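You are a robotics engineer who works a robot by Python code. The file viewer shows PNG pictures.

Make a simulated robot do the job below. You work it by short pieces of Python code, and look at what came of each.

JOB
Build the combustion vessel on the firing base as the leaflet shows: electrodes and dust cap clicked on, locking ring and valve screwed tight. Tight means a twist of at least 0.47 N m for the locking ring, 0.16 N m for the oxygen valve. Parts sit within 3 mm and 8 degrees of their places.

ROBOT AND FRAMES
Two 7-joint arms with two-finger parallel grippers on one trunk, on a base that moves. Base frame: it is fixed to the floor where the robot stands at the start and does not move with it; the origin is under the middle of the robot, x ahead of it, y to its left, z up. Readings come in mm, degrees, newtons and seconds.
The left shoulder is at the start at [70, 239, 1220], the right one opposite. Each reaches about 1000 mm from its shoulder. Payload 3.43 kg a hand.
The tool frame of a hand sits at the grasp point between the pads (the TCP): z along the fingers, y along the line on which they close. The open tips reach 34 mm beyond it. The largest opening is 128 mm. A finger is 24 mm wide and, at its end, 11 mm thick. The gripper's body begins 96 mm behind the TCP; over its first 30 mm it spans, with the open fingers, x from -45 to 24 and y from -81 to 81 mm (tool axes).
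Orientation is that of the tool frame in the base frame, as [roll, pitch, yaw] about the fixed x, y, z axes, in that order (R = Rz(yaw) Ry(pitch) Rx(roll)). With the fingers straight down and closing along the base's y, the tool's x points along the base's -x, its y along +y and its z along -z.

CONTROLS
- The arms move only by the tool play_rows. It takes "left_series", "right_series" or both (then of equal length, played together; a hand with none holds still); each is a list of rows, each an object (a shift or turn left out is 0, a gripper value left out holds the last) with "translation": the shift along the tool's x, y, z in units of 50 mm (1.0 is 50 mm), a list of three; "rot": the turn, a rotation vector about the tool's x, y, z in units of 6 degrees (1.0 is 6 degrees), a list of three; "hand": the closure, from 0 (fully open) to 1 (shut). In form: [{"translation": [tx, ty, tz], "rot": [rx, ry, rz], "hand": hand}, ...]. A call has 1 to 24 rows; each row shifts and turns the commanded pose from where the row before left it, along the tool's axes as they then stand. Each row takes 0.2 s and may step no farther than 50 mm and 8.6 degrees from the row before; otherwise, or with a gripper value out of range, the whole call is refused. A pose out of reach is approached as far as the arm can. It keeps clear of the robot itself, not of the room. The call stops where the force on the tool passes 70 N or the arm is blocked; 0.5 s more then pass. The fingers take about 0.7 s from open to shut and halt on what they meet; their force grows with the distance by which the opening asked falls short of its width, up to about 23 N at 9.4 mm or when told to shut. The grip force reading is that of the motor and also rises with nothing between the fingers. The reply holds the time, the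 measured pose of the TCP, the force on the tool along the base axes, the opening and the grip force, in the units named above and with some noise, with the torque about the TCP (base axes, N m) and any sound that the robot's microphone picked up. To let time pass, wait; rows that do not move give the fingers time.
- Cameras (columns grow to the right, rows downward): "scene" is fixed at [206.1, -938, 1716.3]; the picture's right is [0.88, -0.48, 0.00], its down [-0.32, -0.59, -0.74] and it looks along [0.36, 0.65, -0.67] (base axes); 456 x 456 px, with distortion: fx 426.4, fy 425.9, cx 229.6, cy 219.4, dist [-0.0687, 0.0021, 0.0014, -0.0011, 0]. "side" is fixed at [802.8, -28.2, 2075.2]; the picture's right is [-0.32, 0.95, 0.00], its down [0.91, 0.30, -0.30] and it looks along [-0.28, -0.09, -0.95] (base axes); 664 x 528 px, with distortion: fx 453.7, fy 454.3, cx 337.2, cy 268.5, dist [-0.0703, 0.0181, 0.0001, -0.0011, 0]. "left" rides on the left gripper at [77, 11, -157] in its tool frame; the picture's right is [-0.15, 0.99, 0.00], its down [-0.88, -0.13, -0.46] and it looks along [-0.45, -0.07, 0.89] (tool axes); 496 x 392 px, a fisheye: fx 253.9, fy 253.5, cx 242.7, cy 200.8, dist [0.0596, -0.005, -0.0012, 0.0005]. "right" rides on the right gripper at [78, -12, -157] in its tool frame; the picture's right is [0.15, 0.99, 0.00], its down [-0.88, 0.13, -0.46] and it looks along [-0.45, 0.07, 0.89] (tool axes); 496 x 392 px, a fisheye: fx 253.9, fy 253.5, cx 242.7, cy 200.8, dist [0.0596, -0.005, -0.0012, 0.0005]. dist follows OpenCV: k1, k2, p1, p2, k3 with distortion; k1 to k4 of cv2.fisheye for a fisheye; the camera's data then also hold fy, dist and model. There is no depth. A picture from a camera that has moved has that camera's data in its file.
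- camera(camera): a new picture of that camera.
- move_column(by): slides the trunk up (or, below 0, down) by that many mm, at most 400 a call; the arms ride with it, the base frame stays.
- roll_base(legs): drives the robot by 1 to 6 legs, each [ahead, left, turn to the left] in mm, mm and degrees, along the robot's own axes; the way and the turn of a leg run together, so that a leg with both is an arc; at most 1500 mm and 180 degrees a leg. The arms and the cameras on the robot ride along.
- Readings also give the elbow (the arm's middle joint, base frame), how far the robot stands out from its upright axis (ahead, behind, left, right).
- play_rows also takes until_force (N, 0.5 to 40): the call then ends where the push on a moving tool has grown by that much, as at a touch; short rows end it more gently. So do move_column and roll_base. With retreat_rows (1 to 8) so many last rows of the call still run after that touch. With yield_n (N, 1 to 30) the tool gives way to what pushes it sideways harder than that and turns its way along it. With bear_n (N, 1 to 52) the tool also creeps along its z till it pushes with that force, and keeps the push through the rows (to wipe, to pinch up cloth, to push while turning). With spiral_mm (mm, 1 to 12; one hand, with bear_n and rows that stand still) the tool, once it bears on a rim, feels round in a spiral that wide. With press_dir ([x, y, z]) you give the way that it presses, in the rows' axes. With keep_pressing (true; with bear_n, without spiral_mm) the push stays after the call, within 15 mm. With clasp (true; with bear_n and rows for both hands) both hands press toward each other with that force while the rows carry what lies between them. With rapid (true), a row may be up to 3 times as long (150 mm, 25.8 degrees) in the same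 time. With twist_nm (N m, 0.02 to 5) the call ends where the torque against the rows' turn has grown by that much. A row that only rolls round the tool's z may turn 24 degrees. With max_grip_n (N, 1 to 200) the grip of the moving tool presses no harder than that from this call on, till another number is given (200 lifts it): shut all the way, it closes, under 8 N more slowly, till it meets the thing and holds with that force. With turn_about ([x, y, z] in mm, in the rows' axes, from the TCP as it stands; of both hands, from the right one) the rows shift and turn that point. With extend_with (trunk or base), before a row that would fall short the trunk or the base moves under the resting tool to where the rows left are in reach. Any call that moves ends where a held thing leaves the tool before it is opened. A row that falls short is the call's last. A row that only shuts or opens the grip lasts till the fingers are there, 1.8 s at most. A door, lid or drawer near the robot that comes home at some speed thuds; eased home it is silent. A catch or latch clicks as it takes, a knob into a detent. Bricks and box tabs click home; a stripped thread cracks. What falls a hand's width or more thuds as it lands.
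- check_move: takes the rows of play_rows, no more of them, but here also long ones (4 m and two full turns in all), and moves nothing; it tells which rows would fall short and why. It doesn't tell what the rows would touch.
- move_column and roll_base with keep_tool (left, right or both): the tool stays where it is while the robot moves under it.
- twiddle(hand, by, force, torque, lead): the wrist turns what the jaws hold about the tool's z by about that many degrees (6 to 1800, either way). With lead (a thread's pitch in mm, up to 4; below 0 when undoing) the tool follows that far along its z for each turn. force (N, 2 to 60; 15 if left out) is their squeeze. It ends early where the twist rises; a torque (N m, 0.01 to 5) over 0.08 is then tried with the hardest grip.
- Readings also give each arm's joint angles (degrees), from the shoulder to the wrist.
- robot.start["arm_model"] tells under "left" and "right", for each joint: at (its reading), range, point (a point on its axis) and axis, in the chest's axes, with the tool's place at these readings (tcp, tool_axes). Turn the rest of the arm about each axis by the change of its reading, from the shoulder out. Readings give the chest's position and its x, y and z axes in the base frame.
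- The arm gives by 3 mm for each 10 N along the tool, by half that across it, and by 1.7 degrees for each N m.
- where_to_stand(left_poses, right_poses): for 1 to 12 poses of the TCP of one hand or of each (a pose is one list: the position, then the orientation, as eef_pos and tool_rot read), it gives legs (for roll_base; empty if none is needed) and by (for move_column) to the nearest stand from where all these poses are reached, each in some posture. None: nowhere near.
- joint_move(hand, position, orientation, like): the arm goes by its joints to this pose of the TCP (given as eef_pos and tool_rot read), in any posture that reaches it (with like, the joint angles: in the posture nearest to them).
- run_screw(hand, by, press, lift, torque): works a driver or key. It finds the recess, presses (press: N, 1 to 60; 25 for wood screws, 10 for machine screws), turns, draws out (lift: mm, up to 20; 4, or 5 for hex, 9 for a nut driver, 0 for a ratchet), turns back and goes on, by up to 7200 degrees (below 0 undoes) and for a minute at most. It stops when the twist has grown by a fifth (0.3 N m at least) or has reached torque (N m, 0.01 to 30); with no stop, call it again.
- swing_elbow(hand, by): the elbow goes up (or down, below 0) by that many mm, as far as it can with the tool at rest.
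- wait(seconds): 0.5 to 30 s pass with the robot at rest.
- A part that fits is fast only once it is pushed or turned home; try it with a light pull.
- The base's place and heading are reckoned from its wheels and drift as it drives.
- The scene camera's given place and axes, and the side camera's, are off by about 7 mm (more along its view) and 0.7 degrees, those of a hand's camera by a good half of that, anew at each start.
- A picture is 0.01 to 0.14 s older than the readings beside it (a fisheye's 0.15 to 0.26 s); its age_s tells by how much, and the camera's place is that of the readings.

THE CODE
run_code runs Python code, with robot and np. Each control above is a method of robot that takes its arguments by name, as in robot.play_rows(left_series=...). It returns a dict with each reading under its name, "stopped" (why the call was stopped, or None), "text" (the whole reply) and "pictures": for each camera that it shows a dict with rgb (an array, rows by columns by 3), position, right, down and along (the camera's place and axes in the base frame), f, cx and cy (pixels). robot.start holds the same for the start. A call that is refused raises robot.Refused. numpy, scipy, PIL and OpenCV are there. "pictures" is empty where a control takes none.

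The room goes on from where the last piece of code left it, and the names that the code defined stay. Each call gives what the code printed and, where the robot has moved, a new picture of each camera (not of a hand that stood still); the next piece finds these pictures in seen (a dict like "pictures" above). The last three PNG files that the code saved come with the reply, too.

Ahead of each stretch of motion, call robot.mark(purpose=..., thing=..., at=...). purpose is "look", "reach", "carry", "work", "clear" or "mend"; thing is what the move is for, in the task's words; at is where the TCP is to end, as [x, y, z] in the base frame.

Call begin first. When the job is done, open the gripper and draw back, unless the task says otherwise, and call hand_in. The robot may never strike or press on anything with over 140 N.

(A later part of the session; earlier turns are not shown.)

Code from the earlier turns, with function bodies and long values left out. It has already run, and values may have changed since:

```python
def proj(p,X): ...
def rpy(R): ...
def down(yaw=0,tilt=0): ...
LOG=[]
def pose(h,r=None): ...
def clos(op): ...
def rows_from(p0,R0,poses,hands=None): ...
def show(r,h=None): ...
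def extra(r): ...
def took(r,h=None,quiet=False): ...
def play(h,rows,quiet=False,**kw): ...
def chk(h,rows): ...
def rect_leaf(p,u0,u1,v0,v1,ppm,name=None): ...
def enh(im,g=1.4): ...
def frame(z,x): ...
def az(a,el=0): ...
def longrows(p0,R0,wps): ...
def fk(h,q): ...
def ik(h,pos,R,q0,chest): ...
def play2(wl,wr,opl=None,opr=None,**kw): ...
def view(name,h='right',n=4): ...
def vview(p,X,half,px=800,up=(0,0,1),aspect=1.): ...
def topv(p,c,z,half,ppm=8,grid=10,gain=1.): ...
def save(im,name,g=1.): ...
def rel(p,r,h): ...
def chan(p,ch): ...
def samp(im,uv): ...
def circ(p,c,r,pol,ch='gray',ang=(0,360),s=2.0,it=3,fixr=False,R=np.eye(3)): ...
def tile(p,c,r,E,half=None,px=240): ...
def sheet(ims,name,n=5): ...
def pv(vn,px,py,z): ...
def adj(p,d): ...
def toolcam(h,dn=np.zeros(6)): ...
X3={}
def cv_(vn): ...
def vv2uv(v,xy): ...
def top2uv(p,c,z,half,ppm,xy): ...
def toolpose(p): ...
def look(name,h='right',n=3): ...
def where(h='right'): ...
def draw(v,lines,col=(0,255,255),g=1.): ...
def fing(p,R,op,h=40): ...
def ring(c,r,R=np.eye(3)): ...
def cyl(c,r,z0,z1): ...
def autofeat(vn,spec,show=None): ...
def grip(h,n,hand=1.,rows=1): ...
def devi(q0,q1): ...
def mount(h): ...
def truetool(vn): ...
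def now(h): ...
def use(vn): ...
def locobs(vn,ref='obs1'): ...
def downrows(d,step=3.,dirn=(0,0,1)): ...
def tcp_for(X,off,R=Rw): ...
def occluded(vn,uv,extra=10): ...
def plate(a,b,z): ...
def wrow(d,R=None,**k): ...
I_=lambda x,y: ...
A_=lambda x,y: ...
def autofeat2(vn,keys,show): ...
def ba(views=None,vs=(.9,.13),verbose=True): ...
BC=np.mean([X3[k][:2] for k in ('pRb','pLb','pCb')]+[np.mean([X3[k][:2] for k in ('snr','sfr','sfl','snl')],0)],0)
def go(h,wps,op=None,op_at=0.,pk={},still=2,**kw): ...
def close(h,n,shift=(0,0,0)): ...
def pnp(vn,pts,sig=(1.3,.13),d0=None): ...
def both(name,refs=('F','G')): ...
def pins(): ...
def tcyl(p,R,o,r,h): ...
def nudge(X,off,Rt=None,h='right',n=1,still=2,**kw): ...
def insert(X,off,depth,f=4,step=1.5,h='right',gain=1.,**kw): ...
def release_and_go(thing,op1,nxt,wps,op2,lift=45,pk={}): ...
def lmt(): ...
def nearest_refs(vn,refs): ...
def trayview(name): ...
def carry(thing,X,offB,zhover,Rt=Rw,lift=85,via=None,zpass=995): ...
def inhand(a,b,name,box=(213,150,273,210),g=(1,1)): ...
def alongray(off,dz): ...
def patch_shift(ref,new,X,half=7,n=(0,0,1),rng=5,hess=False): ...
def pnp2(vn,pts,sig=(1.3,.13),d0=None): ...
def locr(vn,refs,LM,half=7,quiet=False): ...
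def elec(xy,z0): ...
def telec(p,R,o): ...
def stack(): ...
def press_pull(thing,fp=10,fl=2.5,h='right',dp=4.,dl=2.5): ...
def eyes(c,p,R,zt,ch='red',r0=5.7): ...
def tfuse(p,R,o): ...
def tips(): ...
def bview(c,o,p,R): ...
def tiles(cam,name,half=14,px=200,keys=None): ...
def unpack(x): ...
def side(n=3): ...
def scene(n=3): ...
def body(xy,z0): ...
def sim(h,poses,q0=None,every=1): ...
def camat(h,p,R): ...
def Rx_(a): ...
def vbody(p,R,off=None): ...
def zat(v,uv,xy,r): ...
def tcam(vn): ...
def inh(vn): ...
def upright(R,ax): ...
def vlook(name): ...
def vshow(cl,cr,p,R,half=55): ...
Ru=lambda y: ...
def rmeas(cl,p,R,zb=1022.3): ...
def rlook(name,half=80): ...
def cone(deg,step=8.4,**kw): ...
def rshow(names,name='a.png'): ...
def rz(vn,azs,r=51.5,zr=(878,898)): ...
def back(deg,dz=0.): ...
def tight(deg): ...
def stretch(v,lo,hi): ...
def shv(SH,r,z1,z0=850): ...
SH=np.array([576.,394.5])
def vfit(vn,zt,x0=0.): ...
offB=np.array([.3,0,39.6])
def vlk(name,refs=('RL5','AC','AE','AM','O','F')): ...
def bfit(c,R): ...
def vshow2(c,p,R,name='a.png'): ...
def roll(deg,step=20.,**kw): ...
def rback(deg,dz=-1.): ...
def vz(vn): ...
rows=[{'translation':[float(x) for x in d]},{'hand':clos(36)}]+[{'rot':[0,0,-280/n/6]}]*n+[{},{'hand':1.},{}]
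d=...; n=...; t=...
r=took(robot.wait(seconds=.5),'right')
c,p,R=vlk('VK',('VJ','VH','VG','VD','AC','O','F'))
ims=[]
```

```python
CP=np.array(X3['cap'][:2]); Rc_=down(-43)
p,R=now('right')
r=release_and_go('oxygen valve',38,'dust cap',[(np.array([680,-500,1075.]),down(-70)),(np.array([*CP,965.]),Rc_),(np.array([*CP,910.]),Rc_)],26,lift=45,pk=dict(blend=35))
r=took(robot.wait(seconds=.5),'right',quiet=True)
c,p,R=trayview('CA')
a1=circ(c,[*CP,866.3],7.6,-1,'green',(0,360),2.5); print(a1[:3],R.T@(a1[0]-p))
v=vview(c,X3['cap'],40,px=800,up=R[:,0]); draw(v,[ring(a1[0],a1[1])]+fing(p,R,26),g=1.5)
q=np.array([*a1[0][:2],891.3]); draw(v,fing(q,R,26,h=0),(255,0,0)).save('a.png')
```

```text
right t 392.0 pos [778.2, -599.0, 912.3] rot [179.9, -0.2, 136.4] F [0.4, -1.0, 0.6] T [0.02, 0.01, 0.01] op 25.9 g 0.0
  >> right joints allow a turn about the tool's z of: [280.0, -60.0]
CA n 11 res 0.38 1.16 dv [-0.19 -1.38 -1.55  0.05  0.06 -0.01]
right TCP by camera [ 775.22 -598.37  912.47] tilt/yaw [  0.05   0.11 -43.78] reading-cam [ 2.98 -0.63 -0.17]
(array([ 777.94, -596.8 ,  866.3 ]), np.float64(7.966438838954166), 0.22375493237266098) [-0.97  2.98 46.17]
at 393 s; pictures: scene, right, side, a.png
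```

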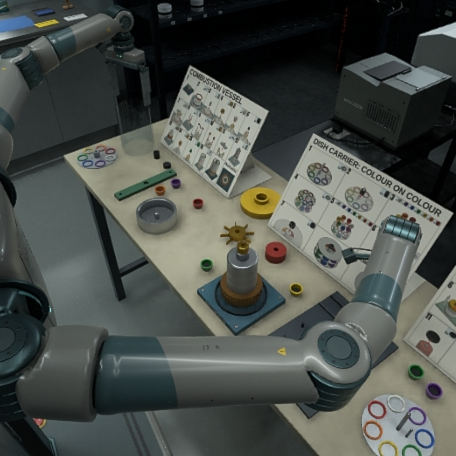

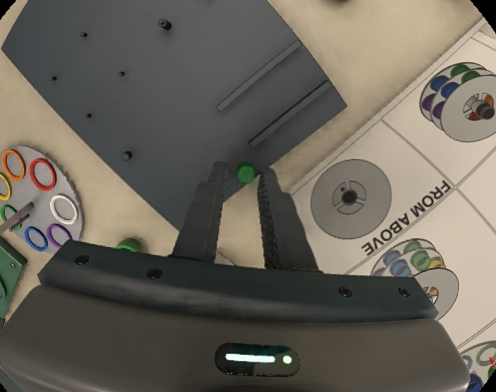

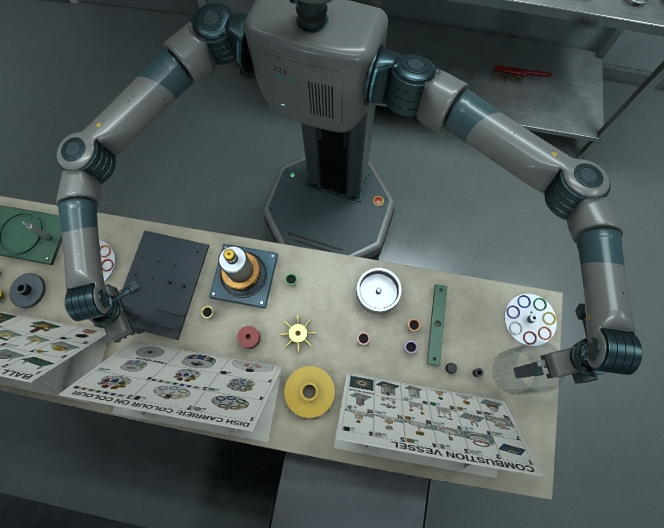

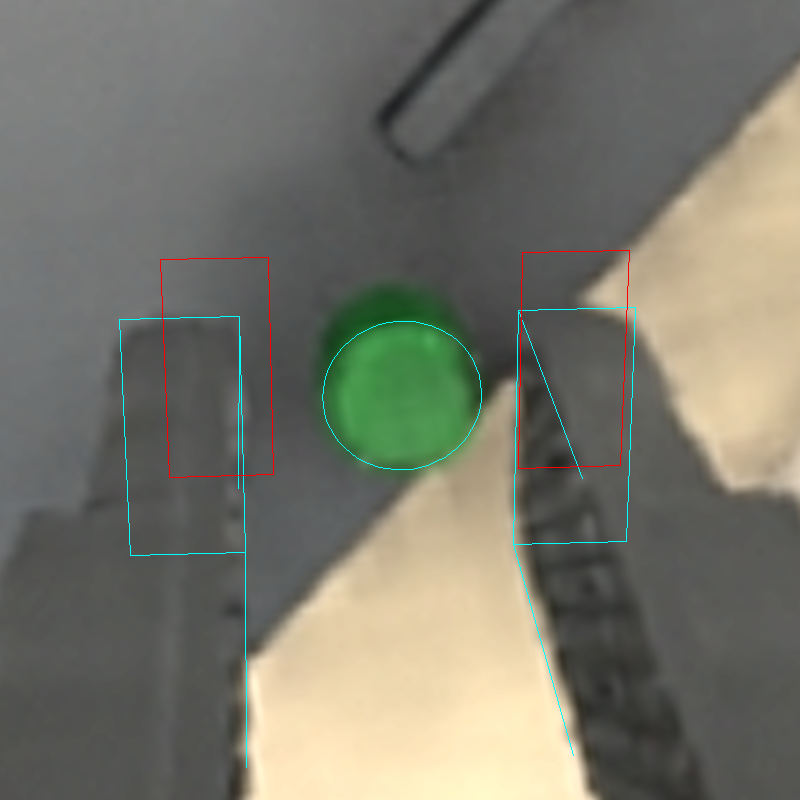

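```python
CP=a1[0][:2].copy(); p,R=now('right'); d=np.r_[CP,894.8]-p
r=play('right',[wrow(d*[.7,.7,.3],R),wrow(d*[.3,.3,.35],R),wrow(d*[0,0,.22],R),wrow(d*[0,0,.13],R),{},{}],until_force=4)
c,p,R=trayview('CB')
a1=circ(c,[*CP,866.3],7.8,-1,'green',(0,360),2.); e=R.T@(a1[0]-p); print(a1[:3],e)
v=vview(c,X3['cap'],30,px=700,up=R[:,0]); draw(v,[ring(a1[0],a1[1])]+fing(p,R,26),g=1.5).save('a.png')
```

```text
right t 393.9 pos [780.4, -597.0, 894.1] rot [179.8, -0.1, 136.4] F [-0.7, 0.2, 0.2] T [0.02, 0.03, 0.0] op 25.9 g 0.1
  >> right joints allow a turn about the tool's z of: [280.0, -60.0]
CB n 10 res 0.4 1.0 dv [-1.34 -1.03 -2.03 -0.   -0.01 -0.14]
right TCP by camera [ 778.26 -596.36  894.58] tilt/yaw [  0.15   0.1  -43.75] reading-cam [ 2.14 -0.64 -0.48]
(array([ 778.21, -597.09,  866.3 ]), np.float64(7.953451717648821), 0.15255042396513394) [-0.53 -0.64 28.28]
at 394 s; pictures: scene, right, side, a.png
```

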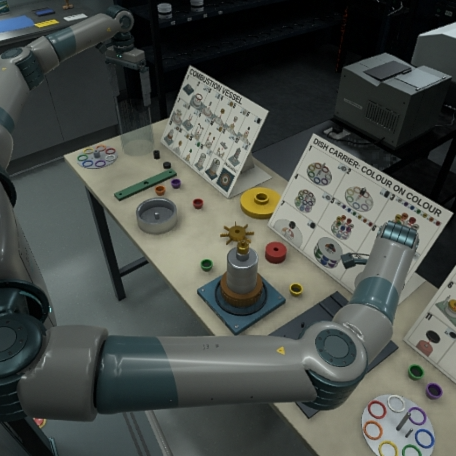

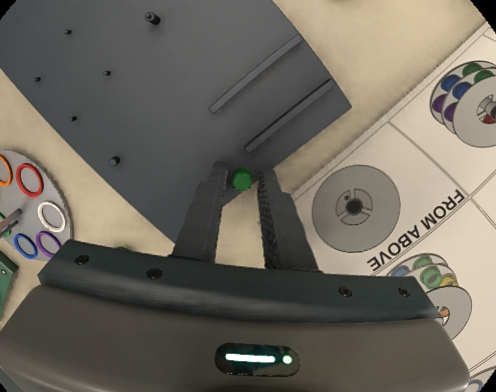

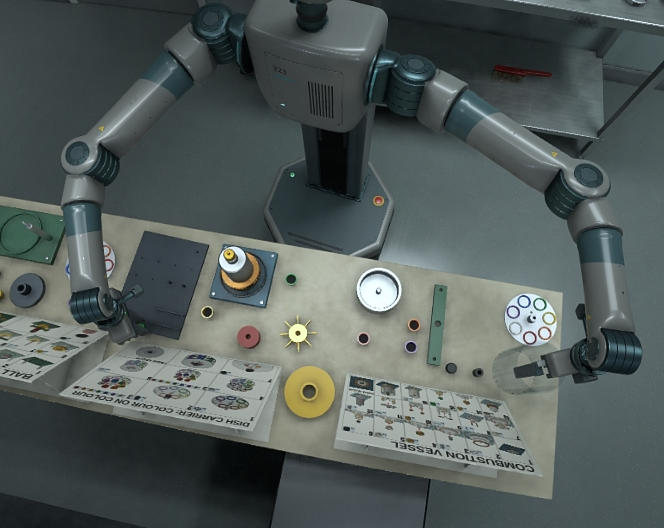

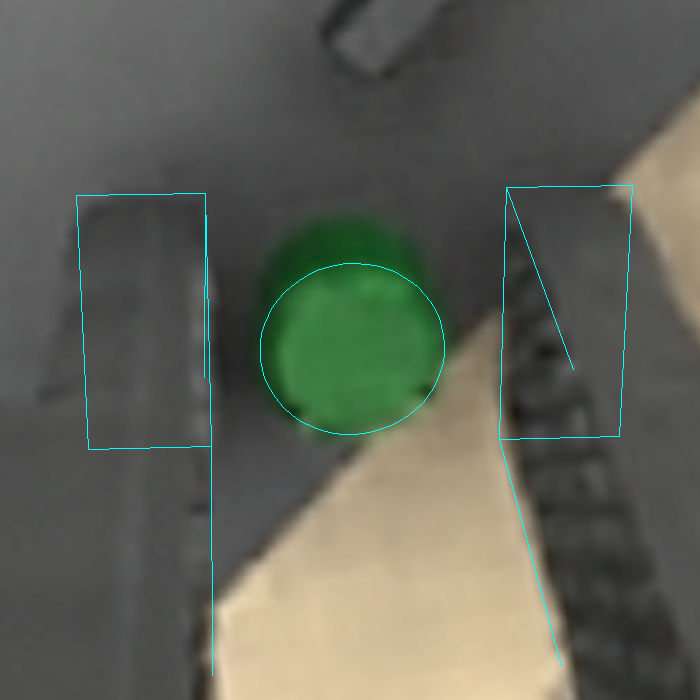

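```python
r=play('right',[{'hand':1.},{},{}],max_grip_n=22)
c,p,R=trayview('CC')
a1=circ(c,[*CP,866.3],7.9,-1,'green',(0,360),2.); e=R.T@(a1[0]-p); print(a1[:3],e)
offC=alongray(e,-2)+[0,0,12.]; offC[1]=0; print(offC)
Rt=down(-43); TGC=np.array([555.8,-386.9])
hv=tcp_for([*TGC,1058],offC,Rt)
robot.mark(purpose='carry',thing='dust cap',at=list(tcp_for([*TGC,1041],offC,Rt)))
r=go('right',[(p+[-5,5,110],Rt),(np.array([650,-480,1125.]),Rt),(hv+[0,0,26],Rt),(hv,Rt)],pk=dict(step=38,blend=40),still=3)
c,p,R=vlk('CD',('VJ','VK','VD','AC','O','F')); X=p+R@offC; print('cap bottom',X)
def cshow(c,p,R,name='a.png'):
    v=vview(c,(*BC,1045),28,px=800,up=R[:,0]); draw(v,tcyl(p,R,offC,7.9,12),g=1.3); a_=draw(v,[ring([*TGC,1040.8],11.6),ring([*TGC,1040.8],3),ring([*TGC,1050],3),ring([*TGC,1022.3],14.5),ring([*TGC,1003],14.5)],(255,0,0))
    v=vview(scene(5),(*BC,1045),35,px=800); b_=draw(v,[],g=1.6); sheet([a_,b_],name)
cshow(c,p,R); inhand('CC','CD','b.png')
```

```text
right t 394.9 pos [780.4, -596.5, 894.2] rot [179.9, -0.1, 136.4] F [-0.2, -0.4, -0.1] T [-0.02, 0.01, 0.01] op 15.0 g 22.9
  >> right joints allow a turn about the tool's z of: [280.0, -60.0]
CC n 9 res 0.22 1.56 dv [-0.98 -0.67 -1.77 -0.02  0.03 -0.13]
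right TCP by camera [ 778.2  -596.05  894.37] tilt/yaw [  0.03   0.12 -43.69] reading-cam [ 2.2  -0.45 -0.17]
(array([ 778.72, -596.25,  866.3 ]), np.float64(7.935658505620908), 0.39994614565330905) [-0.57  0.21 28.07]
[ 0.27  0.   38.07]
right t 398.4 pos [555.6, -389.4, 1095.5] rot [179.8, 0.1, 137.0] F [0.4, 0.4, -0.1] T [0.03, 0.0, 0.0] op 15.0 g 23.1
  >> right joints allow a turn about the tool's z of: [230.0, -120.0]
CD n 13 res 0.14 0.43 dv [-0.41 -1.05  1.15 -0.03 -0.03 -0.02]
right TCP by camera [ 555.28 -389.99 1092.98] tilt/yaw [  0.16  -0.07 -43.03] reading-cam [0.32 0.59 2.52]
cap bottom [ 555.2  -389.76 1054.91]
at 398 s; pictures: scene, right, side, a.png, b.png
```

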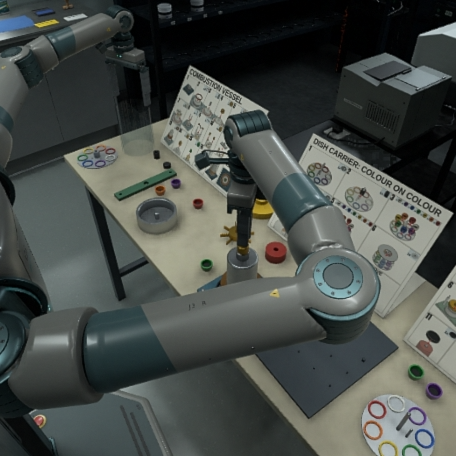

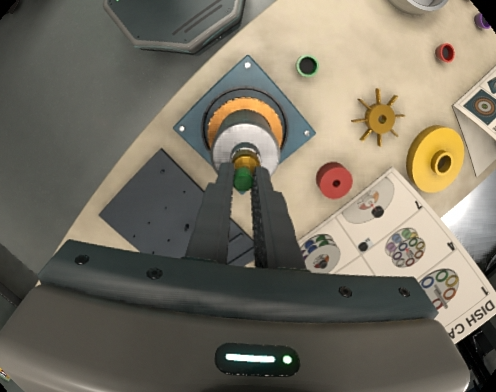

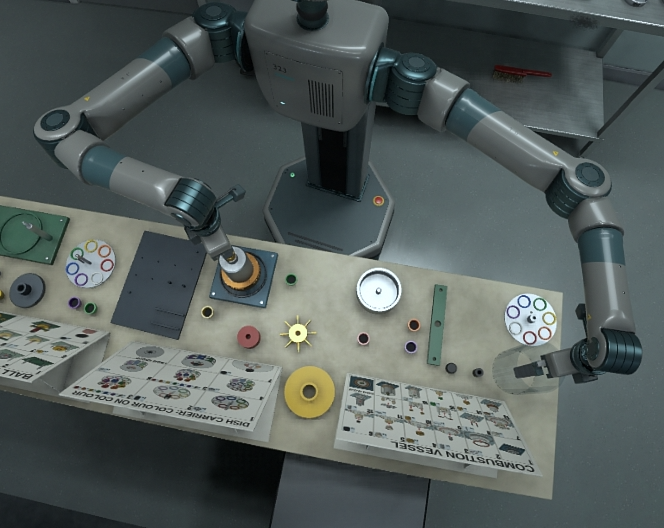

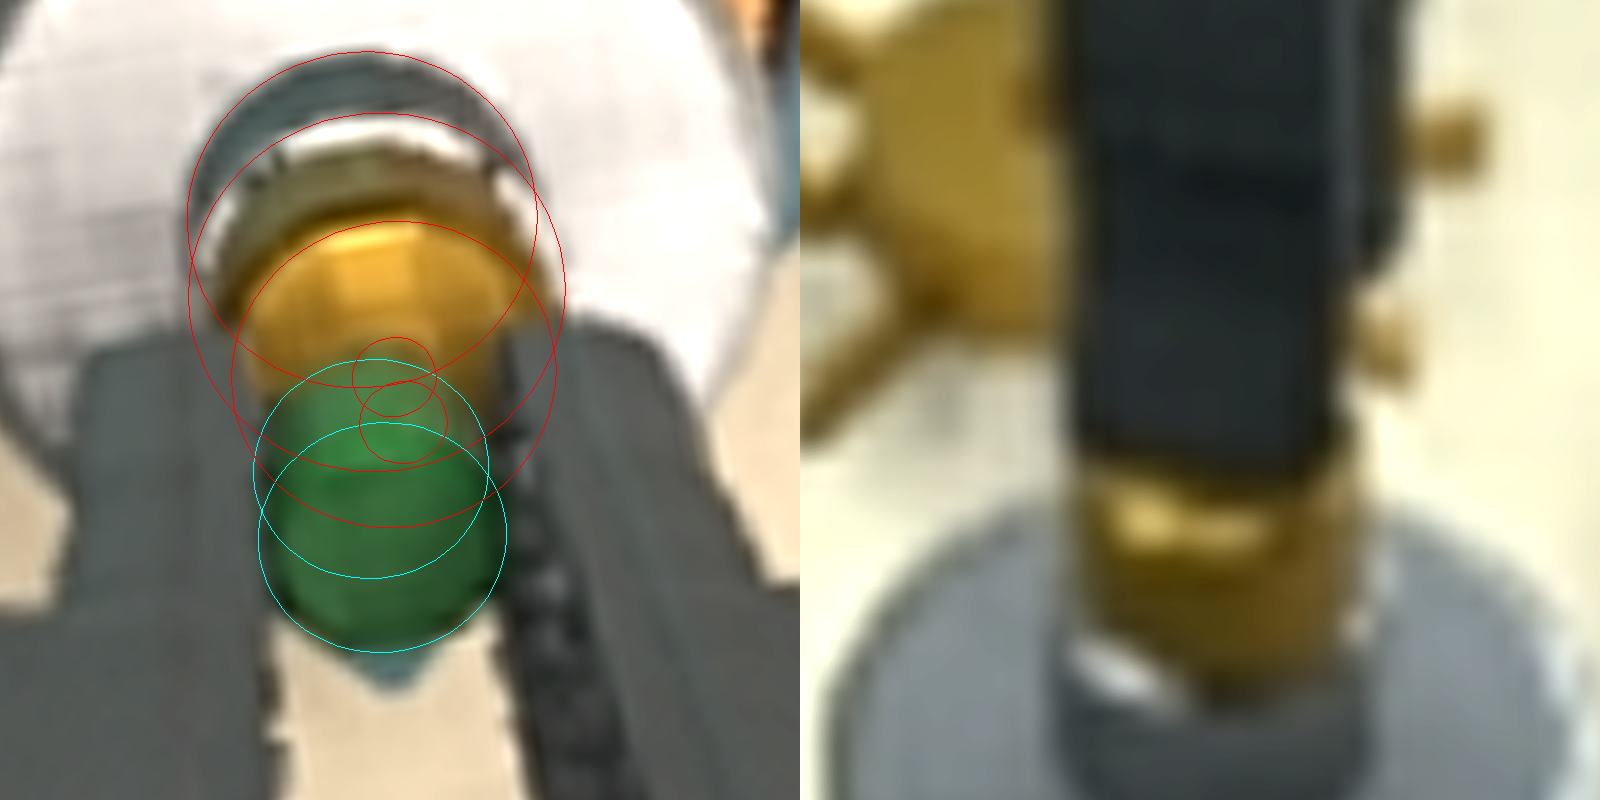

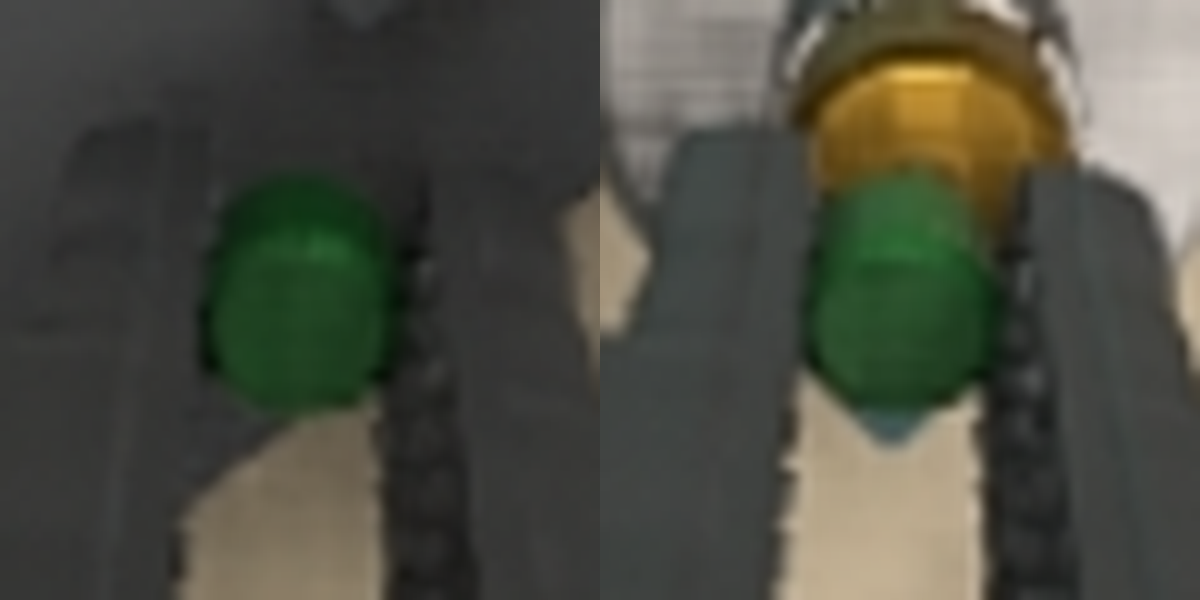

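```python
TGC=np.array([555.65,-387.05])
p,R=now('right'); e=np.r_[TGC,1053.6]-(p+R@offC)
r=play('right',[wrow(e*[.8,.8,1],R),{},{},{}])
c,p,R=vlk('CE',('CD','VD','AC','O','F')); X=p+R@offC; print('cap bottom',X); cshow(c,p,R)
```

```text
right t 399.3 pos [555.3, -387.4, 1093.4] rot [179.8, 0.0, 137.0] F [0.0, -0.1, 0.0] T [-0.03, 0.01, 0.01] op 15.0 g 23.4
  >> right joints allow a turn about the tool's z of: [230.0, -120.0]
CE n 16 res 0.07 0.3 dv [-0.7  -0.26  0.57 -0.02  0.05  0.06]
right TCP by camera [ 555.43 -386.96 1091.39] tilt/yaw [  0.01  -0.12 -42.99] reading-cam [-0.13 -0.44  2.01]
cap bottom [ 555.29 -386.83 1053.33]
at 399 s; pictures: scene, side, a.png
```

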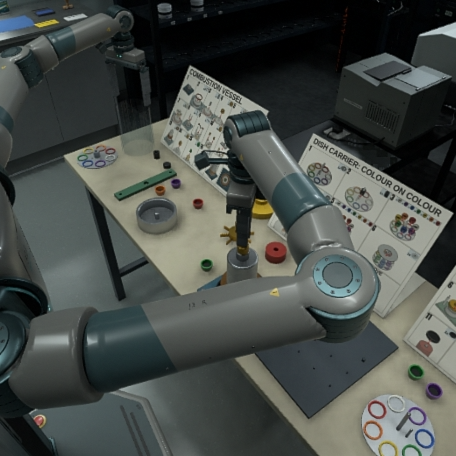

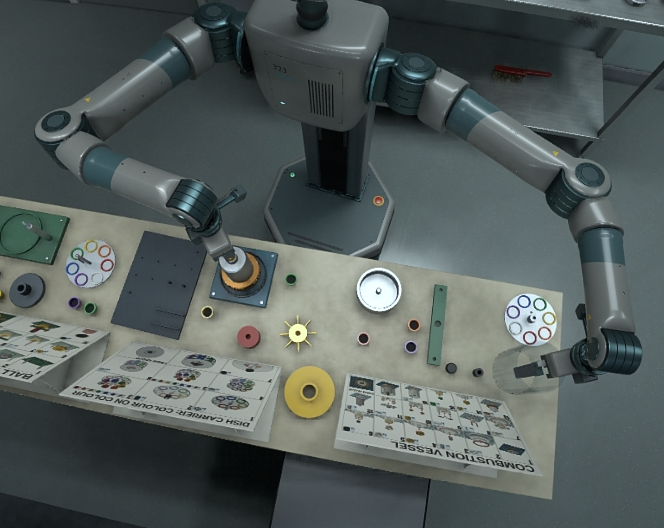

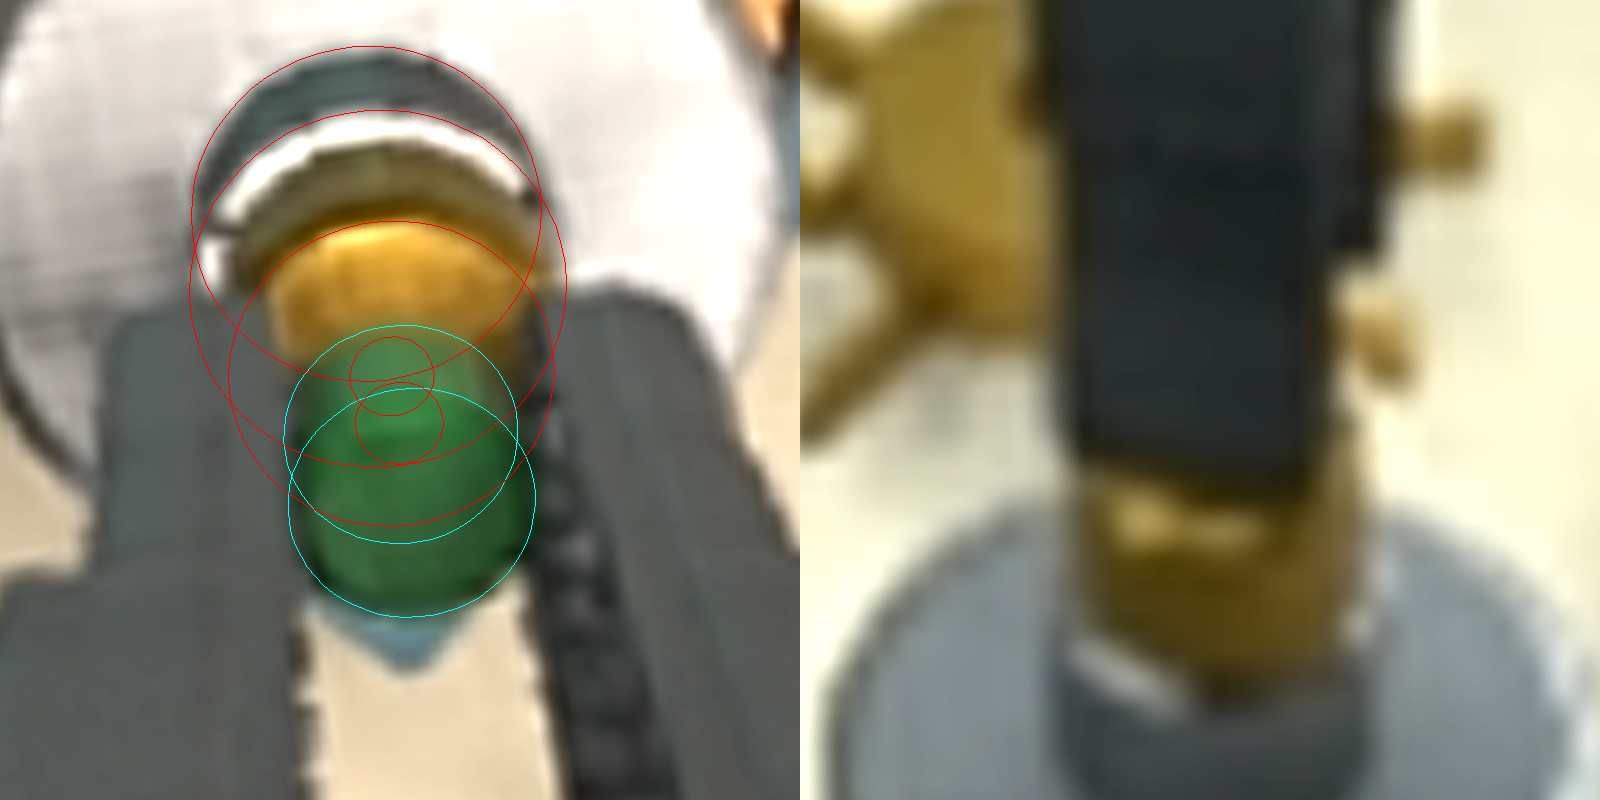

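```python
r=insert([*TGC,0],offC,15,f=4,step=1.,gain=.7); print(r['right_mean force'])
c,p,R=vlk('CF',('CD','VD','AC','O','F')); X=p+R@offC; print('cap bottom',X); cshow(c,p,R)
for l in LOG:
    for ln in l['text'].split('\n'):
        if 'sound' in ln.lower() or 'click' in ln.lower() or 'snap' in ln.lower() or 'crack' in ln.lower(): print(l['time_s'],ln,l['right_wrist_force'])
```

```text
right t 403.1 pos [557.0, -388.0, 1082.1] rot [179.8, 0.0, 137.0] F [0.1, -0.1, 0.3] T [-0.01, -0.02, -0.02] op 15.0 g 23.0
STOPPED stopped in row 16 (right hand): the force on the tool changed by as much as was asked; the commanded pose now lies on the row's line, as far along as the tool got
  >> right joints allow a turn about the tool's z of: [230.0, -120.0] | stopped in row 16 (right hand): the force on the tool changed by as much as was asked; the commanded pose now lies on the row's line, as far along as the tool got
right t 403.6 pos [557.0, -388.0, 1082.1] rot [179.8, 0.0, 137.0] F [0.6, 0.7, -0.5] T [0.04, 0.02, -0.02] op 15.0 g 22.9
[-0.38, 0.18, 0.36]
CF n 16 res 0.07 0.35 dv [-0.06 -0.7   0.87 -0.   -0.05  0.04]
right TCP by camera [ 555.98 -387.69 1080.17] tilt/yaw [  0.16  -0.13 -42.99] reading-cam [ 1.02 -0.31  1.93]
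cap bottom [ 555.92 -387.49 1042.1 ]
139.1 heard: snap [1.8, 0.5, 0.6]
158.5 heard: snap [0.8, -0.4, 0.4]
at 404 s; pictures: scene, right, side, a.png
```

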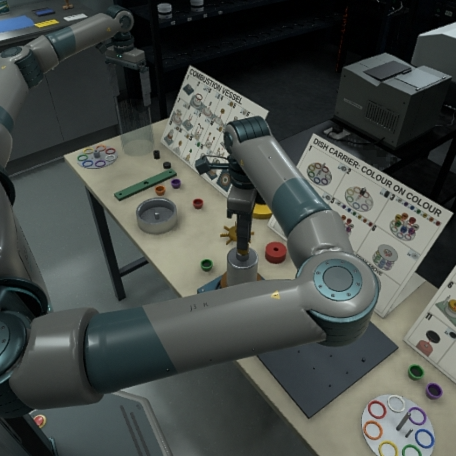

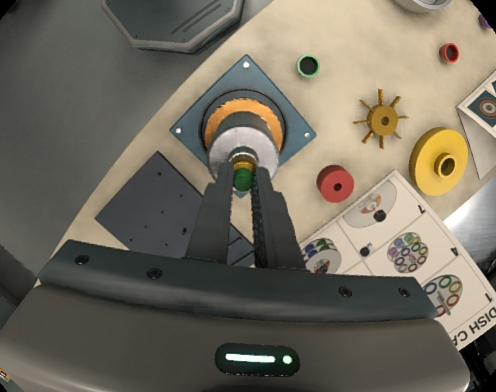

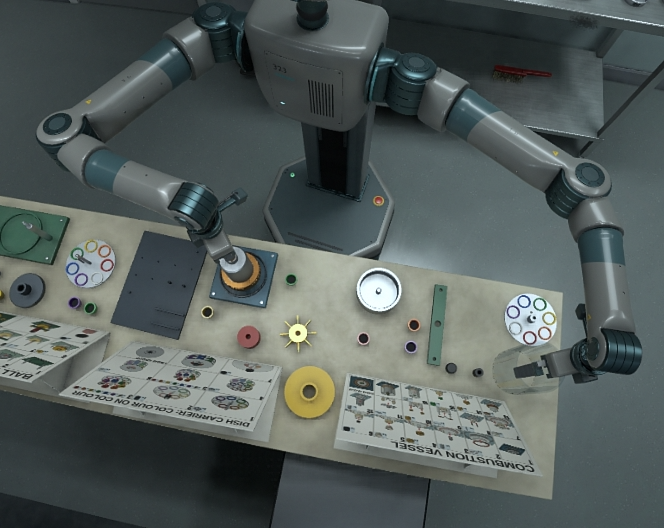

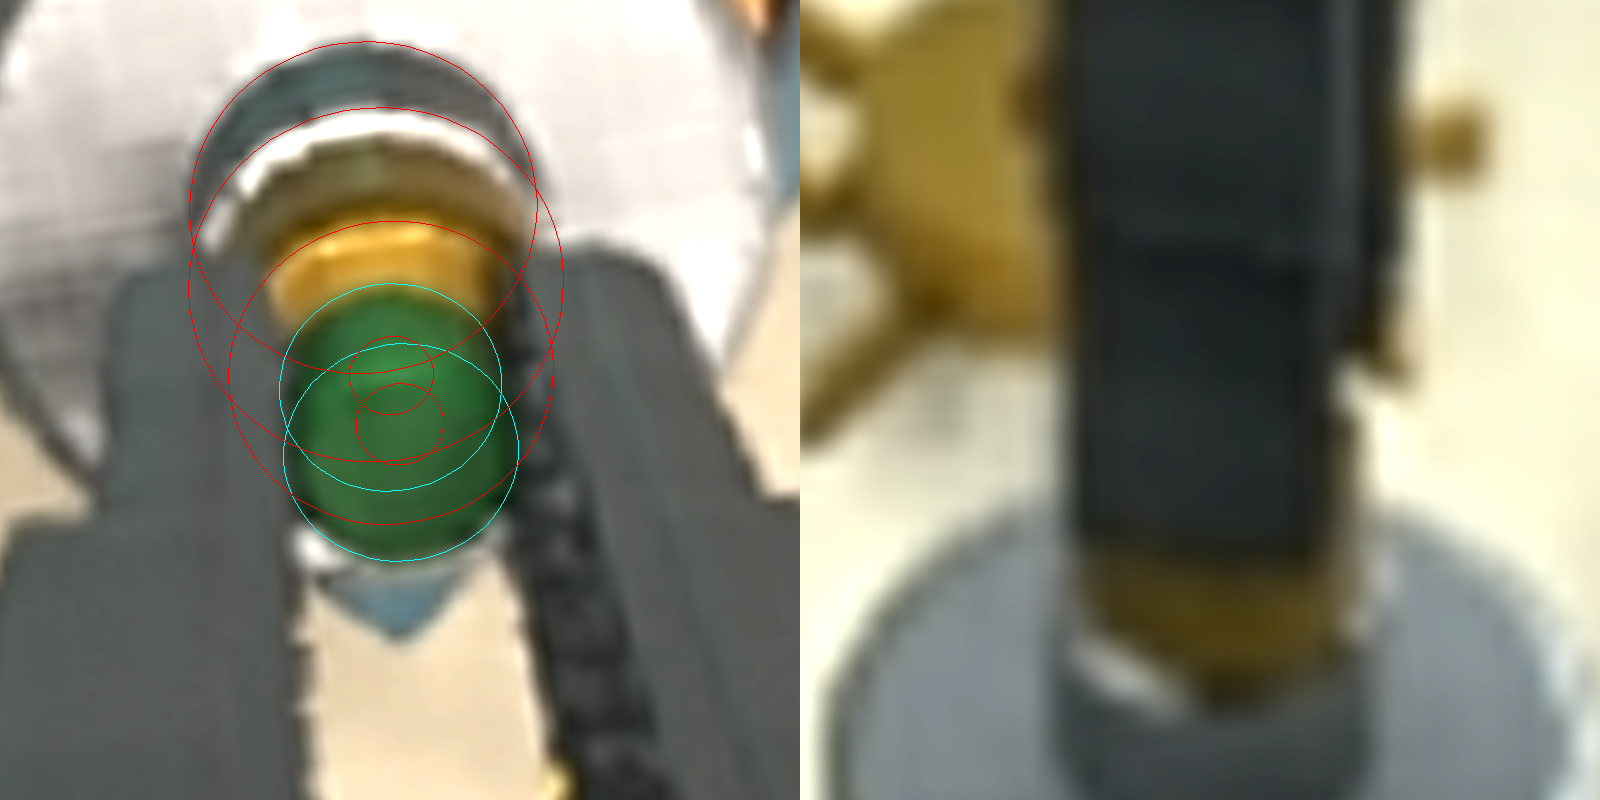

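```python
R=now('right')[1]
robot.mark(purpose='work',thing='dust cap',at=list(now('right')[0]-[0,0,1.5]))
r=play('right',[wrow([0,0,-.8],R)]*8,until_force=14)
c,p,R=vlk('CG',('CF','CD','VD')); X=p+R@offC; print('cap bottom',X); inhand('CF','CG','b.png')
```

```text
right t 405.4 pos [557.1, -387.0, 1079.8] rot [179.7, 0.1, 137.0] F [0.9, -1.6, 12.2] T [-0.04, 0.04, 0.01] op 15.0 g 23.1
  >> right joints allow a turn about the tool's z of: [230.0, -120.0] | heard: snap
CG n 16 res 0.05 0.22 dv [ 0.31 -1.05 -0.43 -0.07 -0.07  0.06]
right TCP by camera [ 556.14 -387.5  1078.95] tilt/yaw [  0.22  -0.03 -43.02] reading-cam [0.96 0.5  0.85]
cap bottom [ 556.06 -387.23 1040.88]
at 405 s; pictures: scene, side, b.png
```

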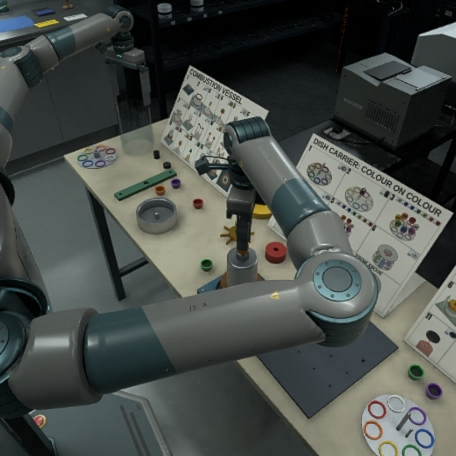

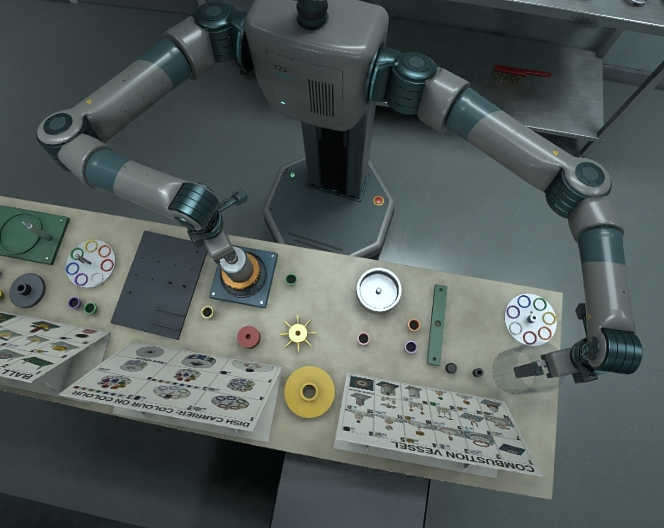

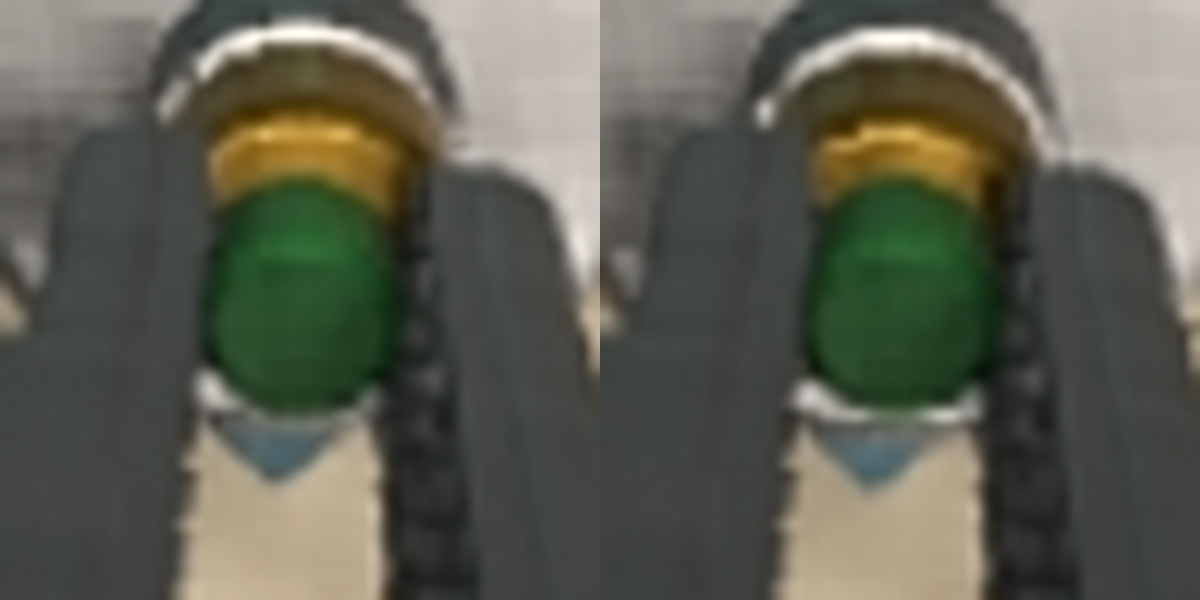

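```python
R=now('right')[1]
r=play('right',[wrow([0,0,1.3],R)]*3+[wrow([0,0,.5],R)]*2+[{},{},{}]); print(r['right_mean force'])
c,p,R=vlk('CH',('CF','CD','VD')); X=p+R@offC; print('cap bottom',X); inhand('CG','CH','b.png')
# shield from the waiting left hand
cl=look('SL2','left'); pl,Rl=now('left'); print(pl,rpy(Rl))
v=vview(cl,(*SH,1000),85,px=900,up=Rl[:,0]); v=stretch(v,90,220); draw(v,[]).save('a.png')
ax=np.degrees(np.arctan2(Rl[1,0],Rl[0,0]))
for z in (1018,1022,1026): print(z,circ(cl,[*SH,z],58.5,1,'r',((ax-60,ax+60),(ax+150,ax+290)),3)[:3])
print('bottom',circ(cl,[*SH,850],58.5,1,'r',(ax-50,ax+50),4)[:3],circ(cl,[*SH,850],55.5,-1,'r',(ax+100,ax+260),4)[:3])
```

```text
right t 407.1 pos [557.2, -386.9, 1079.9] rot [179.9, 0.2, 137.0] F [0.4, -2.0, -1.2] T [-0.1, -0.02, -0.03] op 15.0 g 22.8
  >> right joints allow a turn about the tool's z of: [230.0, -120.0]
[0.0, -2.06, 0.16]
CH n 16 res 0.04 0.19 dv [-0.69 -0.37  0.22 -0.02  0.05  0.08]
right TCP by camera [ 556.18 -386.9  1079.11] tilt/yaw [ -0.02  -0.24 -43.02] reading-cam [ 1.02 -0.    0.79]
cap bottom [ 556.09 -386.83 1041.04]
[ 579.1   394.16 1078.33] [ 179.86    0.19 -149.78]
1018 (array([ 577.97,  393.12, 1018.  ]), np.float64(59.55167071240157), 0.24768094663259943)
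1022 (array([ 576.66,  392.59, 1022.  ]), np.float64(58.42556736223266), 0.292550200450905)
1026 (array([ 575.34,  392.06, 1026.  ]), np.float64(57.30913254135993), 0.25359575799478223)
bottom (array([580.23, 394.55, 850.  ]), np.float64(61.390555205162634), 0.1022925704611842) (array([578.76, 393.8 , 850.  ]), np.float64(54.90318693218583), 0.32681961140400884)
at 407 s; pictures: scene, side, b.png, a.png
```

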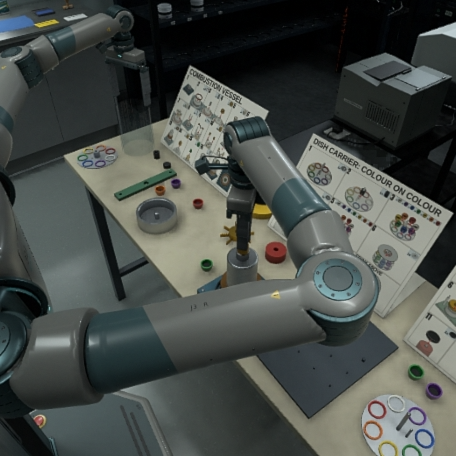

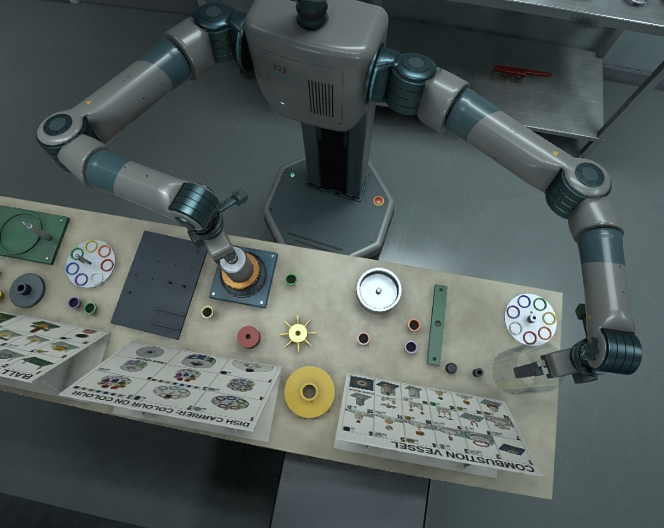

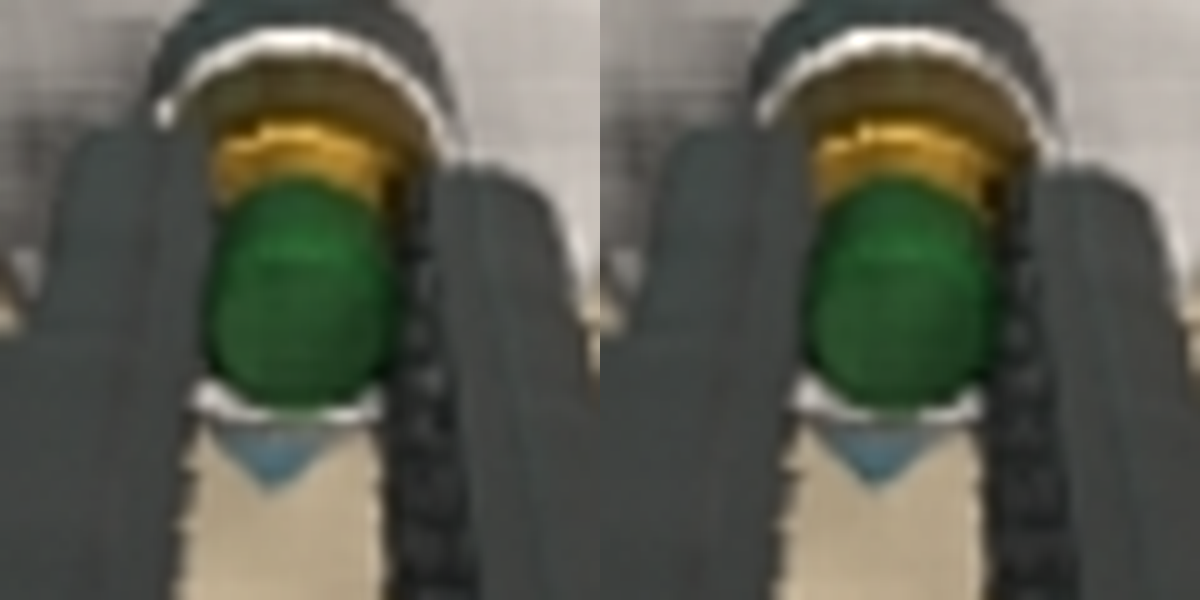

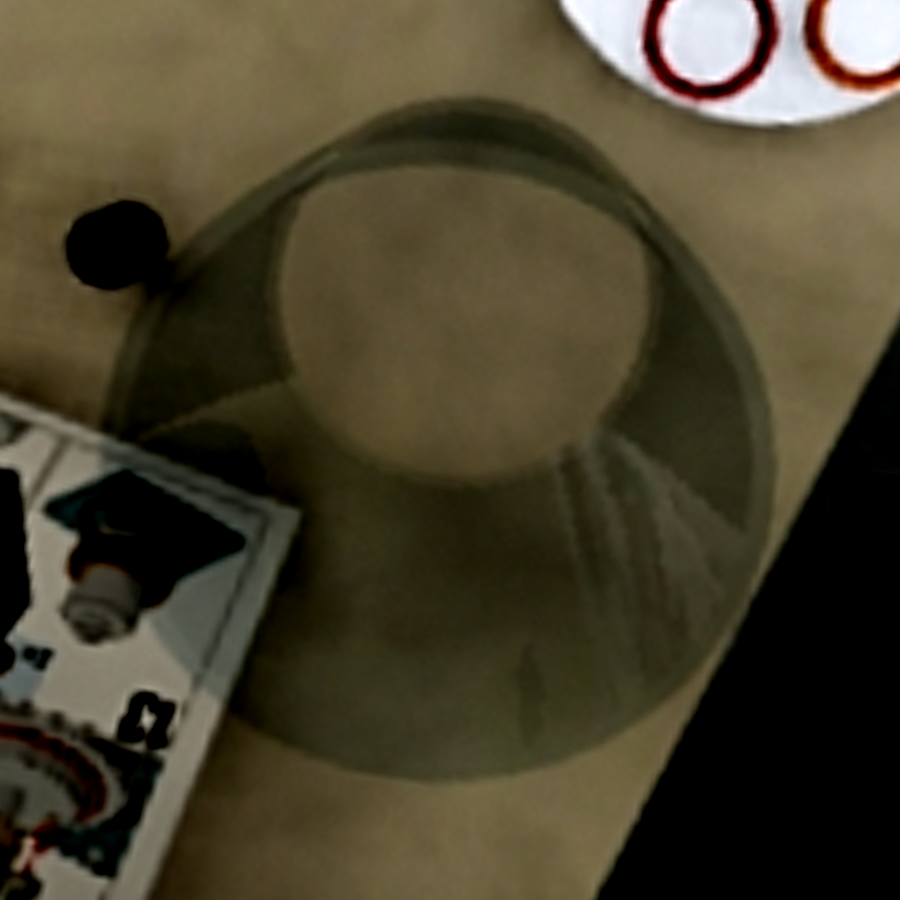

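```python
R=now('right')[1]
r=play('right',[wrow([0,0,.45],R)]*2+[{},{},{}]); print(r['right_mean force'])
c,p,R=vlk('CI',('CF','CD','VD')); X=p+R@offC; print('cap bottom',X)
# guide ring radii from earlier views
for vn in ('O','F','AC','RL5','CD'):
    cc=cv_(vn); ax=np.degrees(np.arctan2(*(cc['position'][:2]-BC)[::-1]))
    print(vn,'inner',circ(cc,[*BC,868],61,-1,'b',(ax-80,ax+80),2.5)[:3],'outer',circ(cc,[*BC,863.5],65,1,'b',(ax-60,ax+60),2.5)[:3])
v=vview(cv_('BR1'),(*BC,870),75,px=900); draw(v,[ring([*BC,863.5],60.5),ring([*BC,863.5],65),ring([*BC,868],62.5)],g=1.5).save('a.png')
```

```text
right t 408.2 pos [557.1, -386.9, 1079.9] rot [179.9, 0.2, 137.0] F [0.4, -2.3, -0.2] T [-0.05, 0.0, -0.02] op 15.0 g 23.3
  >> right joints allow a turn about the tool's z of: [230.0, -120.0]
[0.37, -2.56, -0.45]
CI n 16 res 0.03 0.15 dv [-0.65 -0.43  0.27 -0.01  0.05  0.08]
right TCP by camera [ 556.14 -386.88 1079.06] tilt/yaw [ -0.01  -0.26 -43.03] reading-cam [ 0.96 -0.02  0.84]
cap bottom [ 556.07 -386.82 1041.  ]
O inner (array([ 556. , -386.5,  868. ]), np.float64(59.992064641924934), 0.12065261546843231) outer (array([ 554.93, -378.34,  863.5 ]), np.float64(57.01447652489263), 0.9496712904157557)
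F inner (array([ 555.96, -386.97,  868.  ]), np.float64(60.26033367870778), 0.11322503490230929) outer (array([ 554.42, -379.93,  863.5 ]), np.float64(58.53220870977277), 1.0081652355243615)
AC inner (array([ 556.22, -386.7 ,  868.  ]), np.float64(60.026374223662465), 0.1866315364836686) outer (array([ 553.97, -389.74,  863.5 ]), np.float64(61.809097623404206), 0.6039153052411865)
RL5 inner (array([ 552.23, -382.59,  868.  ]), np.float64(65.08104721362419), 0.36427730517520446) outer (array([ 547.35, -377.39,  863.5 ]), np.float64(74.85429927731535), 0.26741704357227036)
CD inner (array([ 556.35, -386.64,  868.  ]), np.float64(60.0597382018681), 0.24315070530933297) outer (array([ 558.04, -387.66,  863.5 ]), np.float64(64.01218950997541), 0.0996257079619444)
at 408 s; pictures: scene, side, a.png
```

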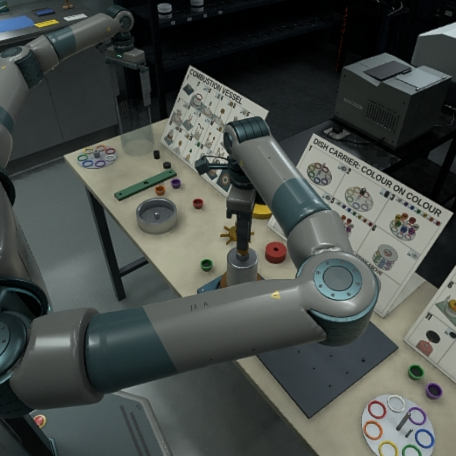

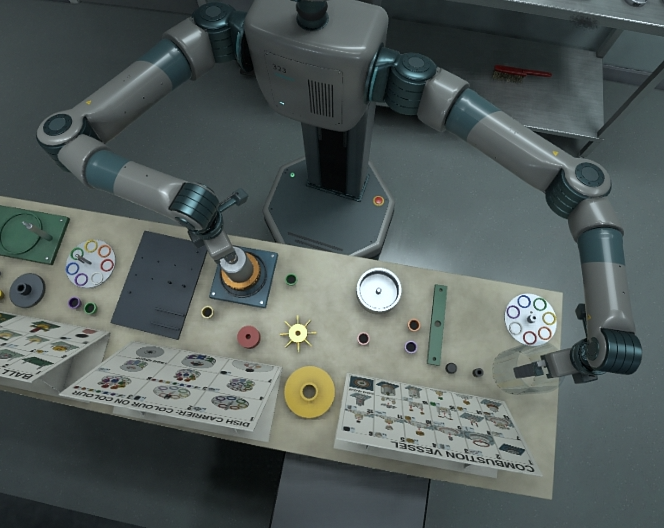

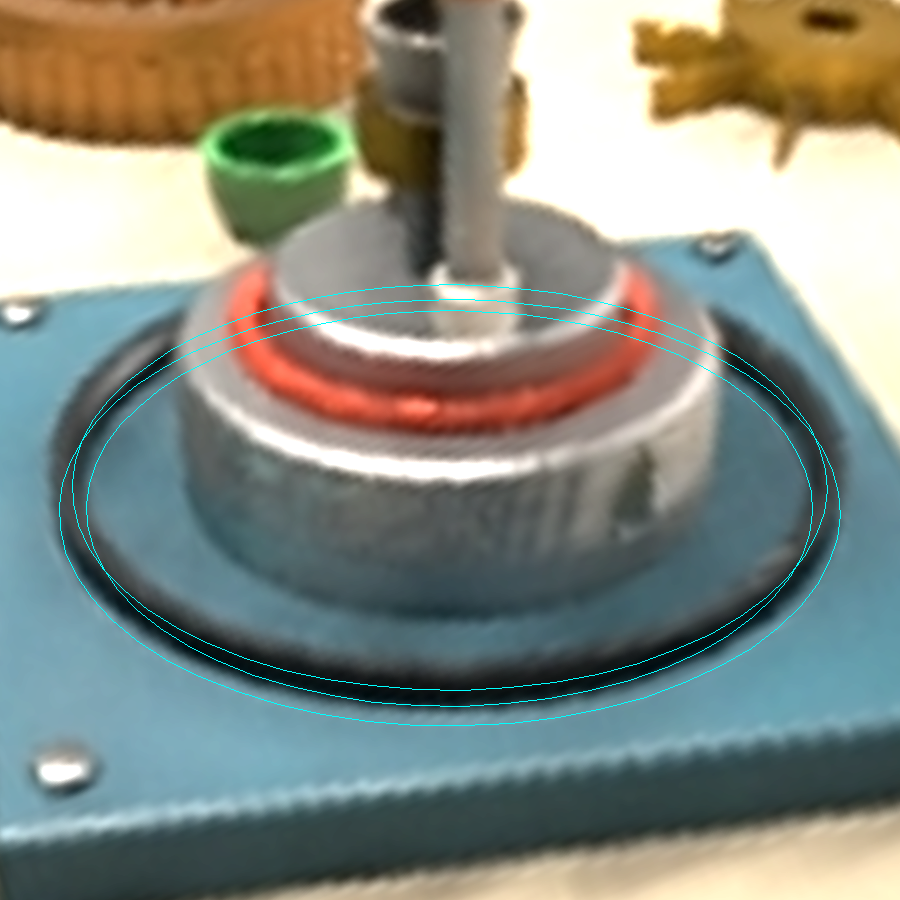

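```python
R=now('right')[1]
r=play('right',[wrow([0,0,.4],R)]*4+[{},{}],until_force=2.5); print(r.get('right_mean force'))
c,p,R=vlk('CJ',('CF','CD','VD')); X=p+R@offC; print('cap bottom',X); inhand('CG','CJ','b.png')
```

```text
right t 409.3 pos [557.3, -387.0, 1079.9] rot [179.9, 0.0, 137.0] F [-2.3, -1.6, -0.8] T [-0.01, 0.05, -0.02] op 15.0 g 23.3
STOPPED stopped in row 3 (right hand): the force on the tool changed by as much as was asked; the commanded pose now lies on the row's line, as far along as the tool got
  >> right joints allow a turn about the tool's z of: [230.0, -120.0] | stopped in row 3 (right hand): the force on the tool changed by as much as was asked; the commanded pose now lies on the row's line, as far along as the tool got
None
CJ n 16 res 0.06 0.25 dv [-0.12 -0.89  1.5  -0.03 -0.01  0.08]
right TCP by camera [ 556.24 -387.13 1079.12] tilt/yaw [ -0.01  -0.08 -42.97] reading-cam [1.06 0.13 0.78]
cap bottom [ 556.08 -386.99 1041.05]
at 409 s; pictures: scene, side, b.png
```

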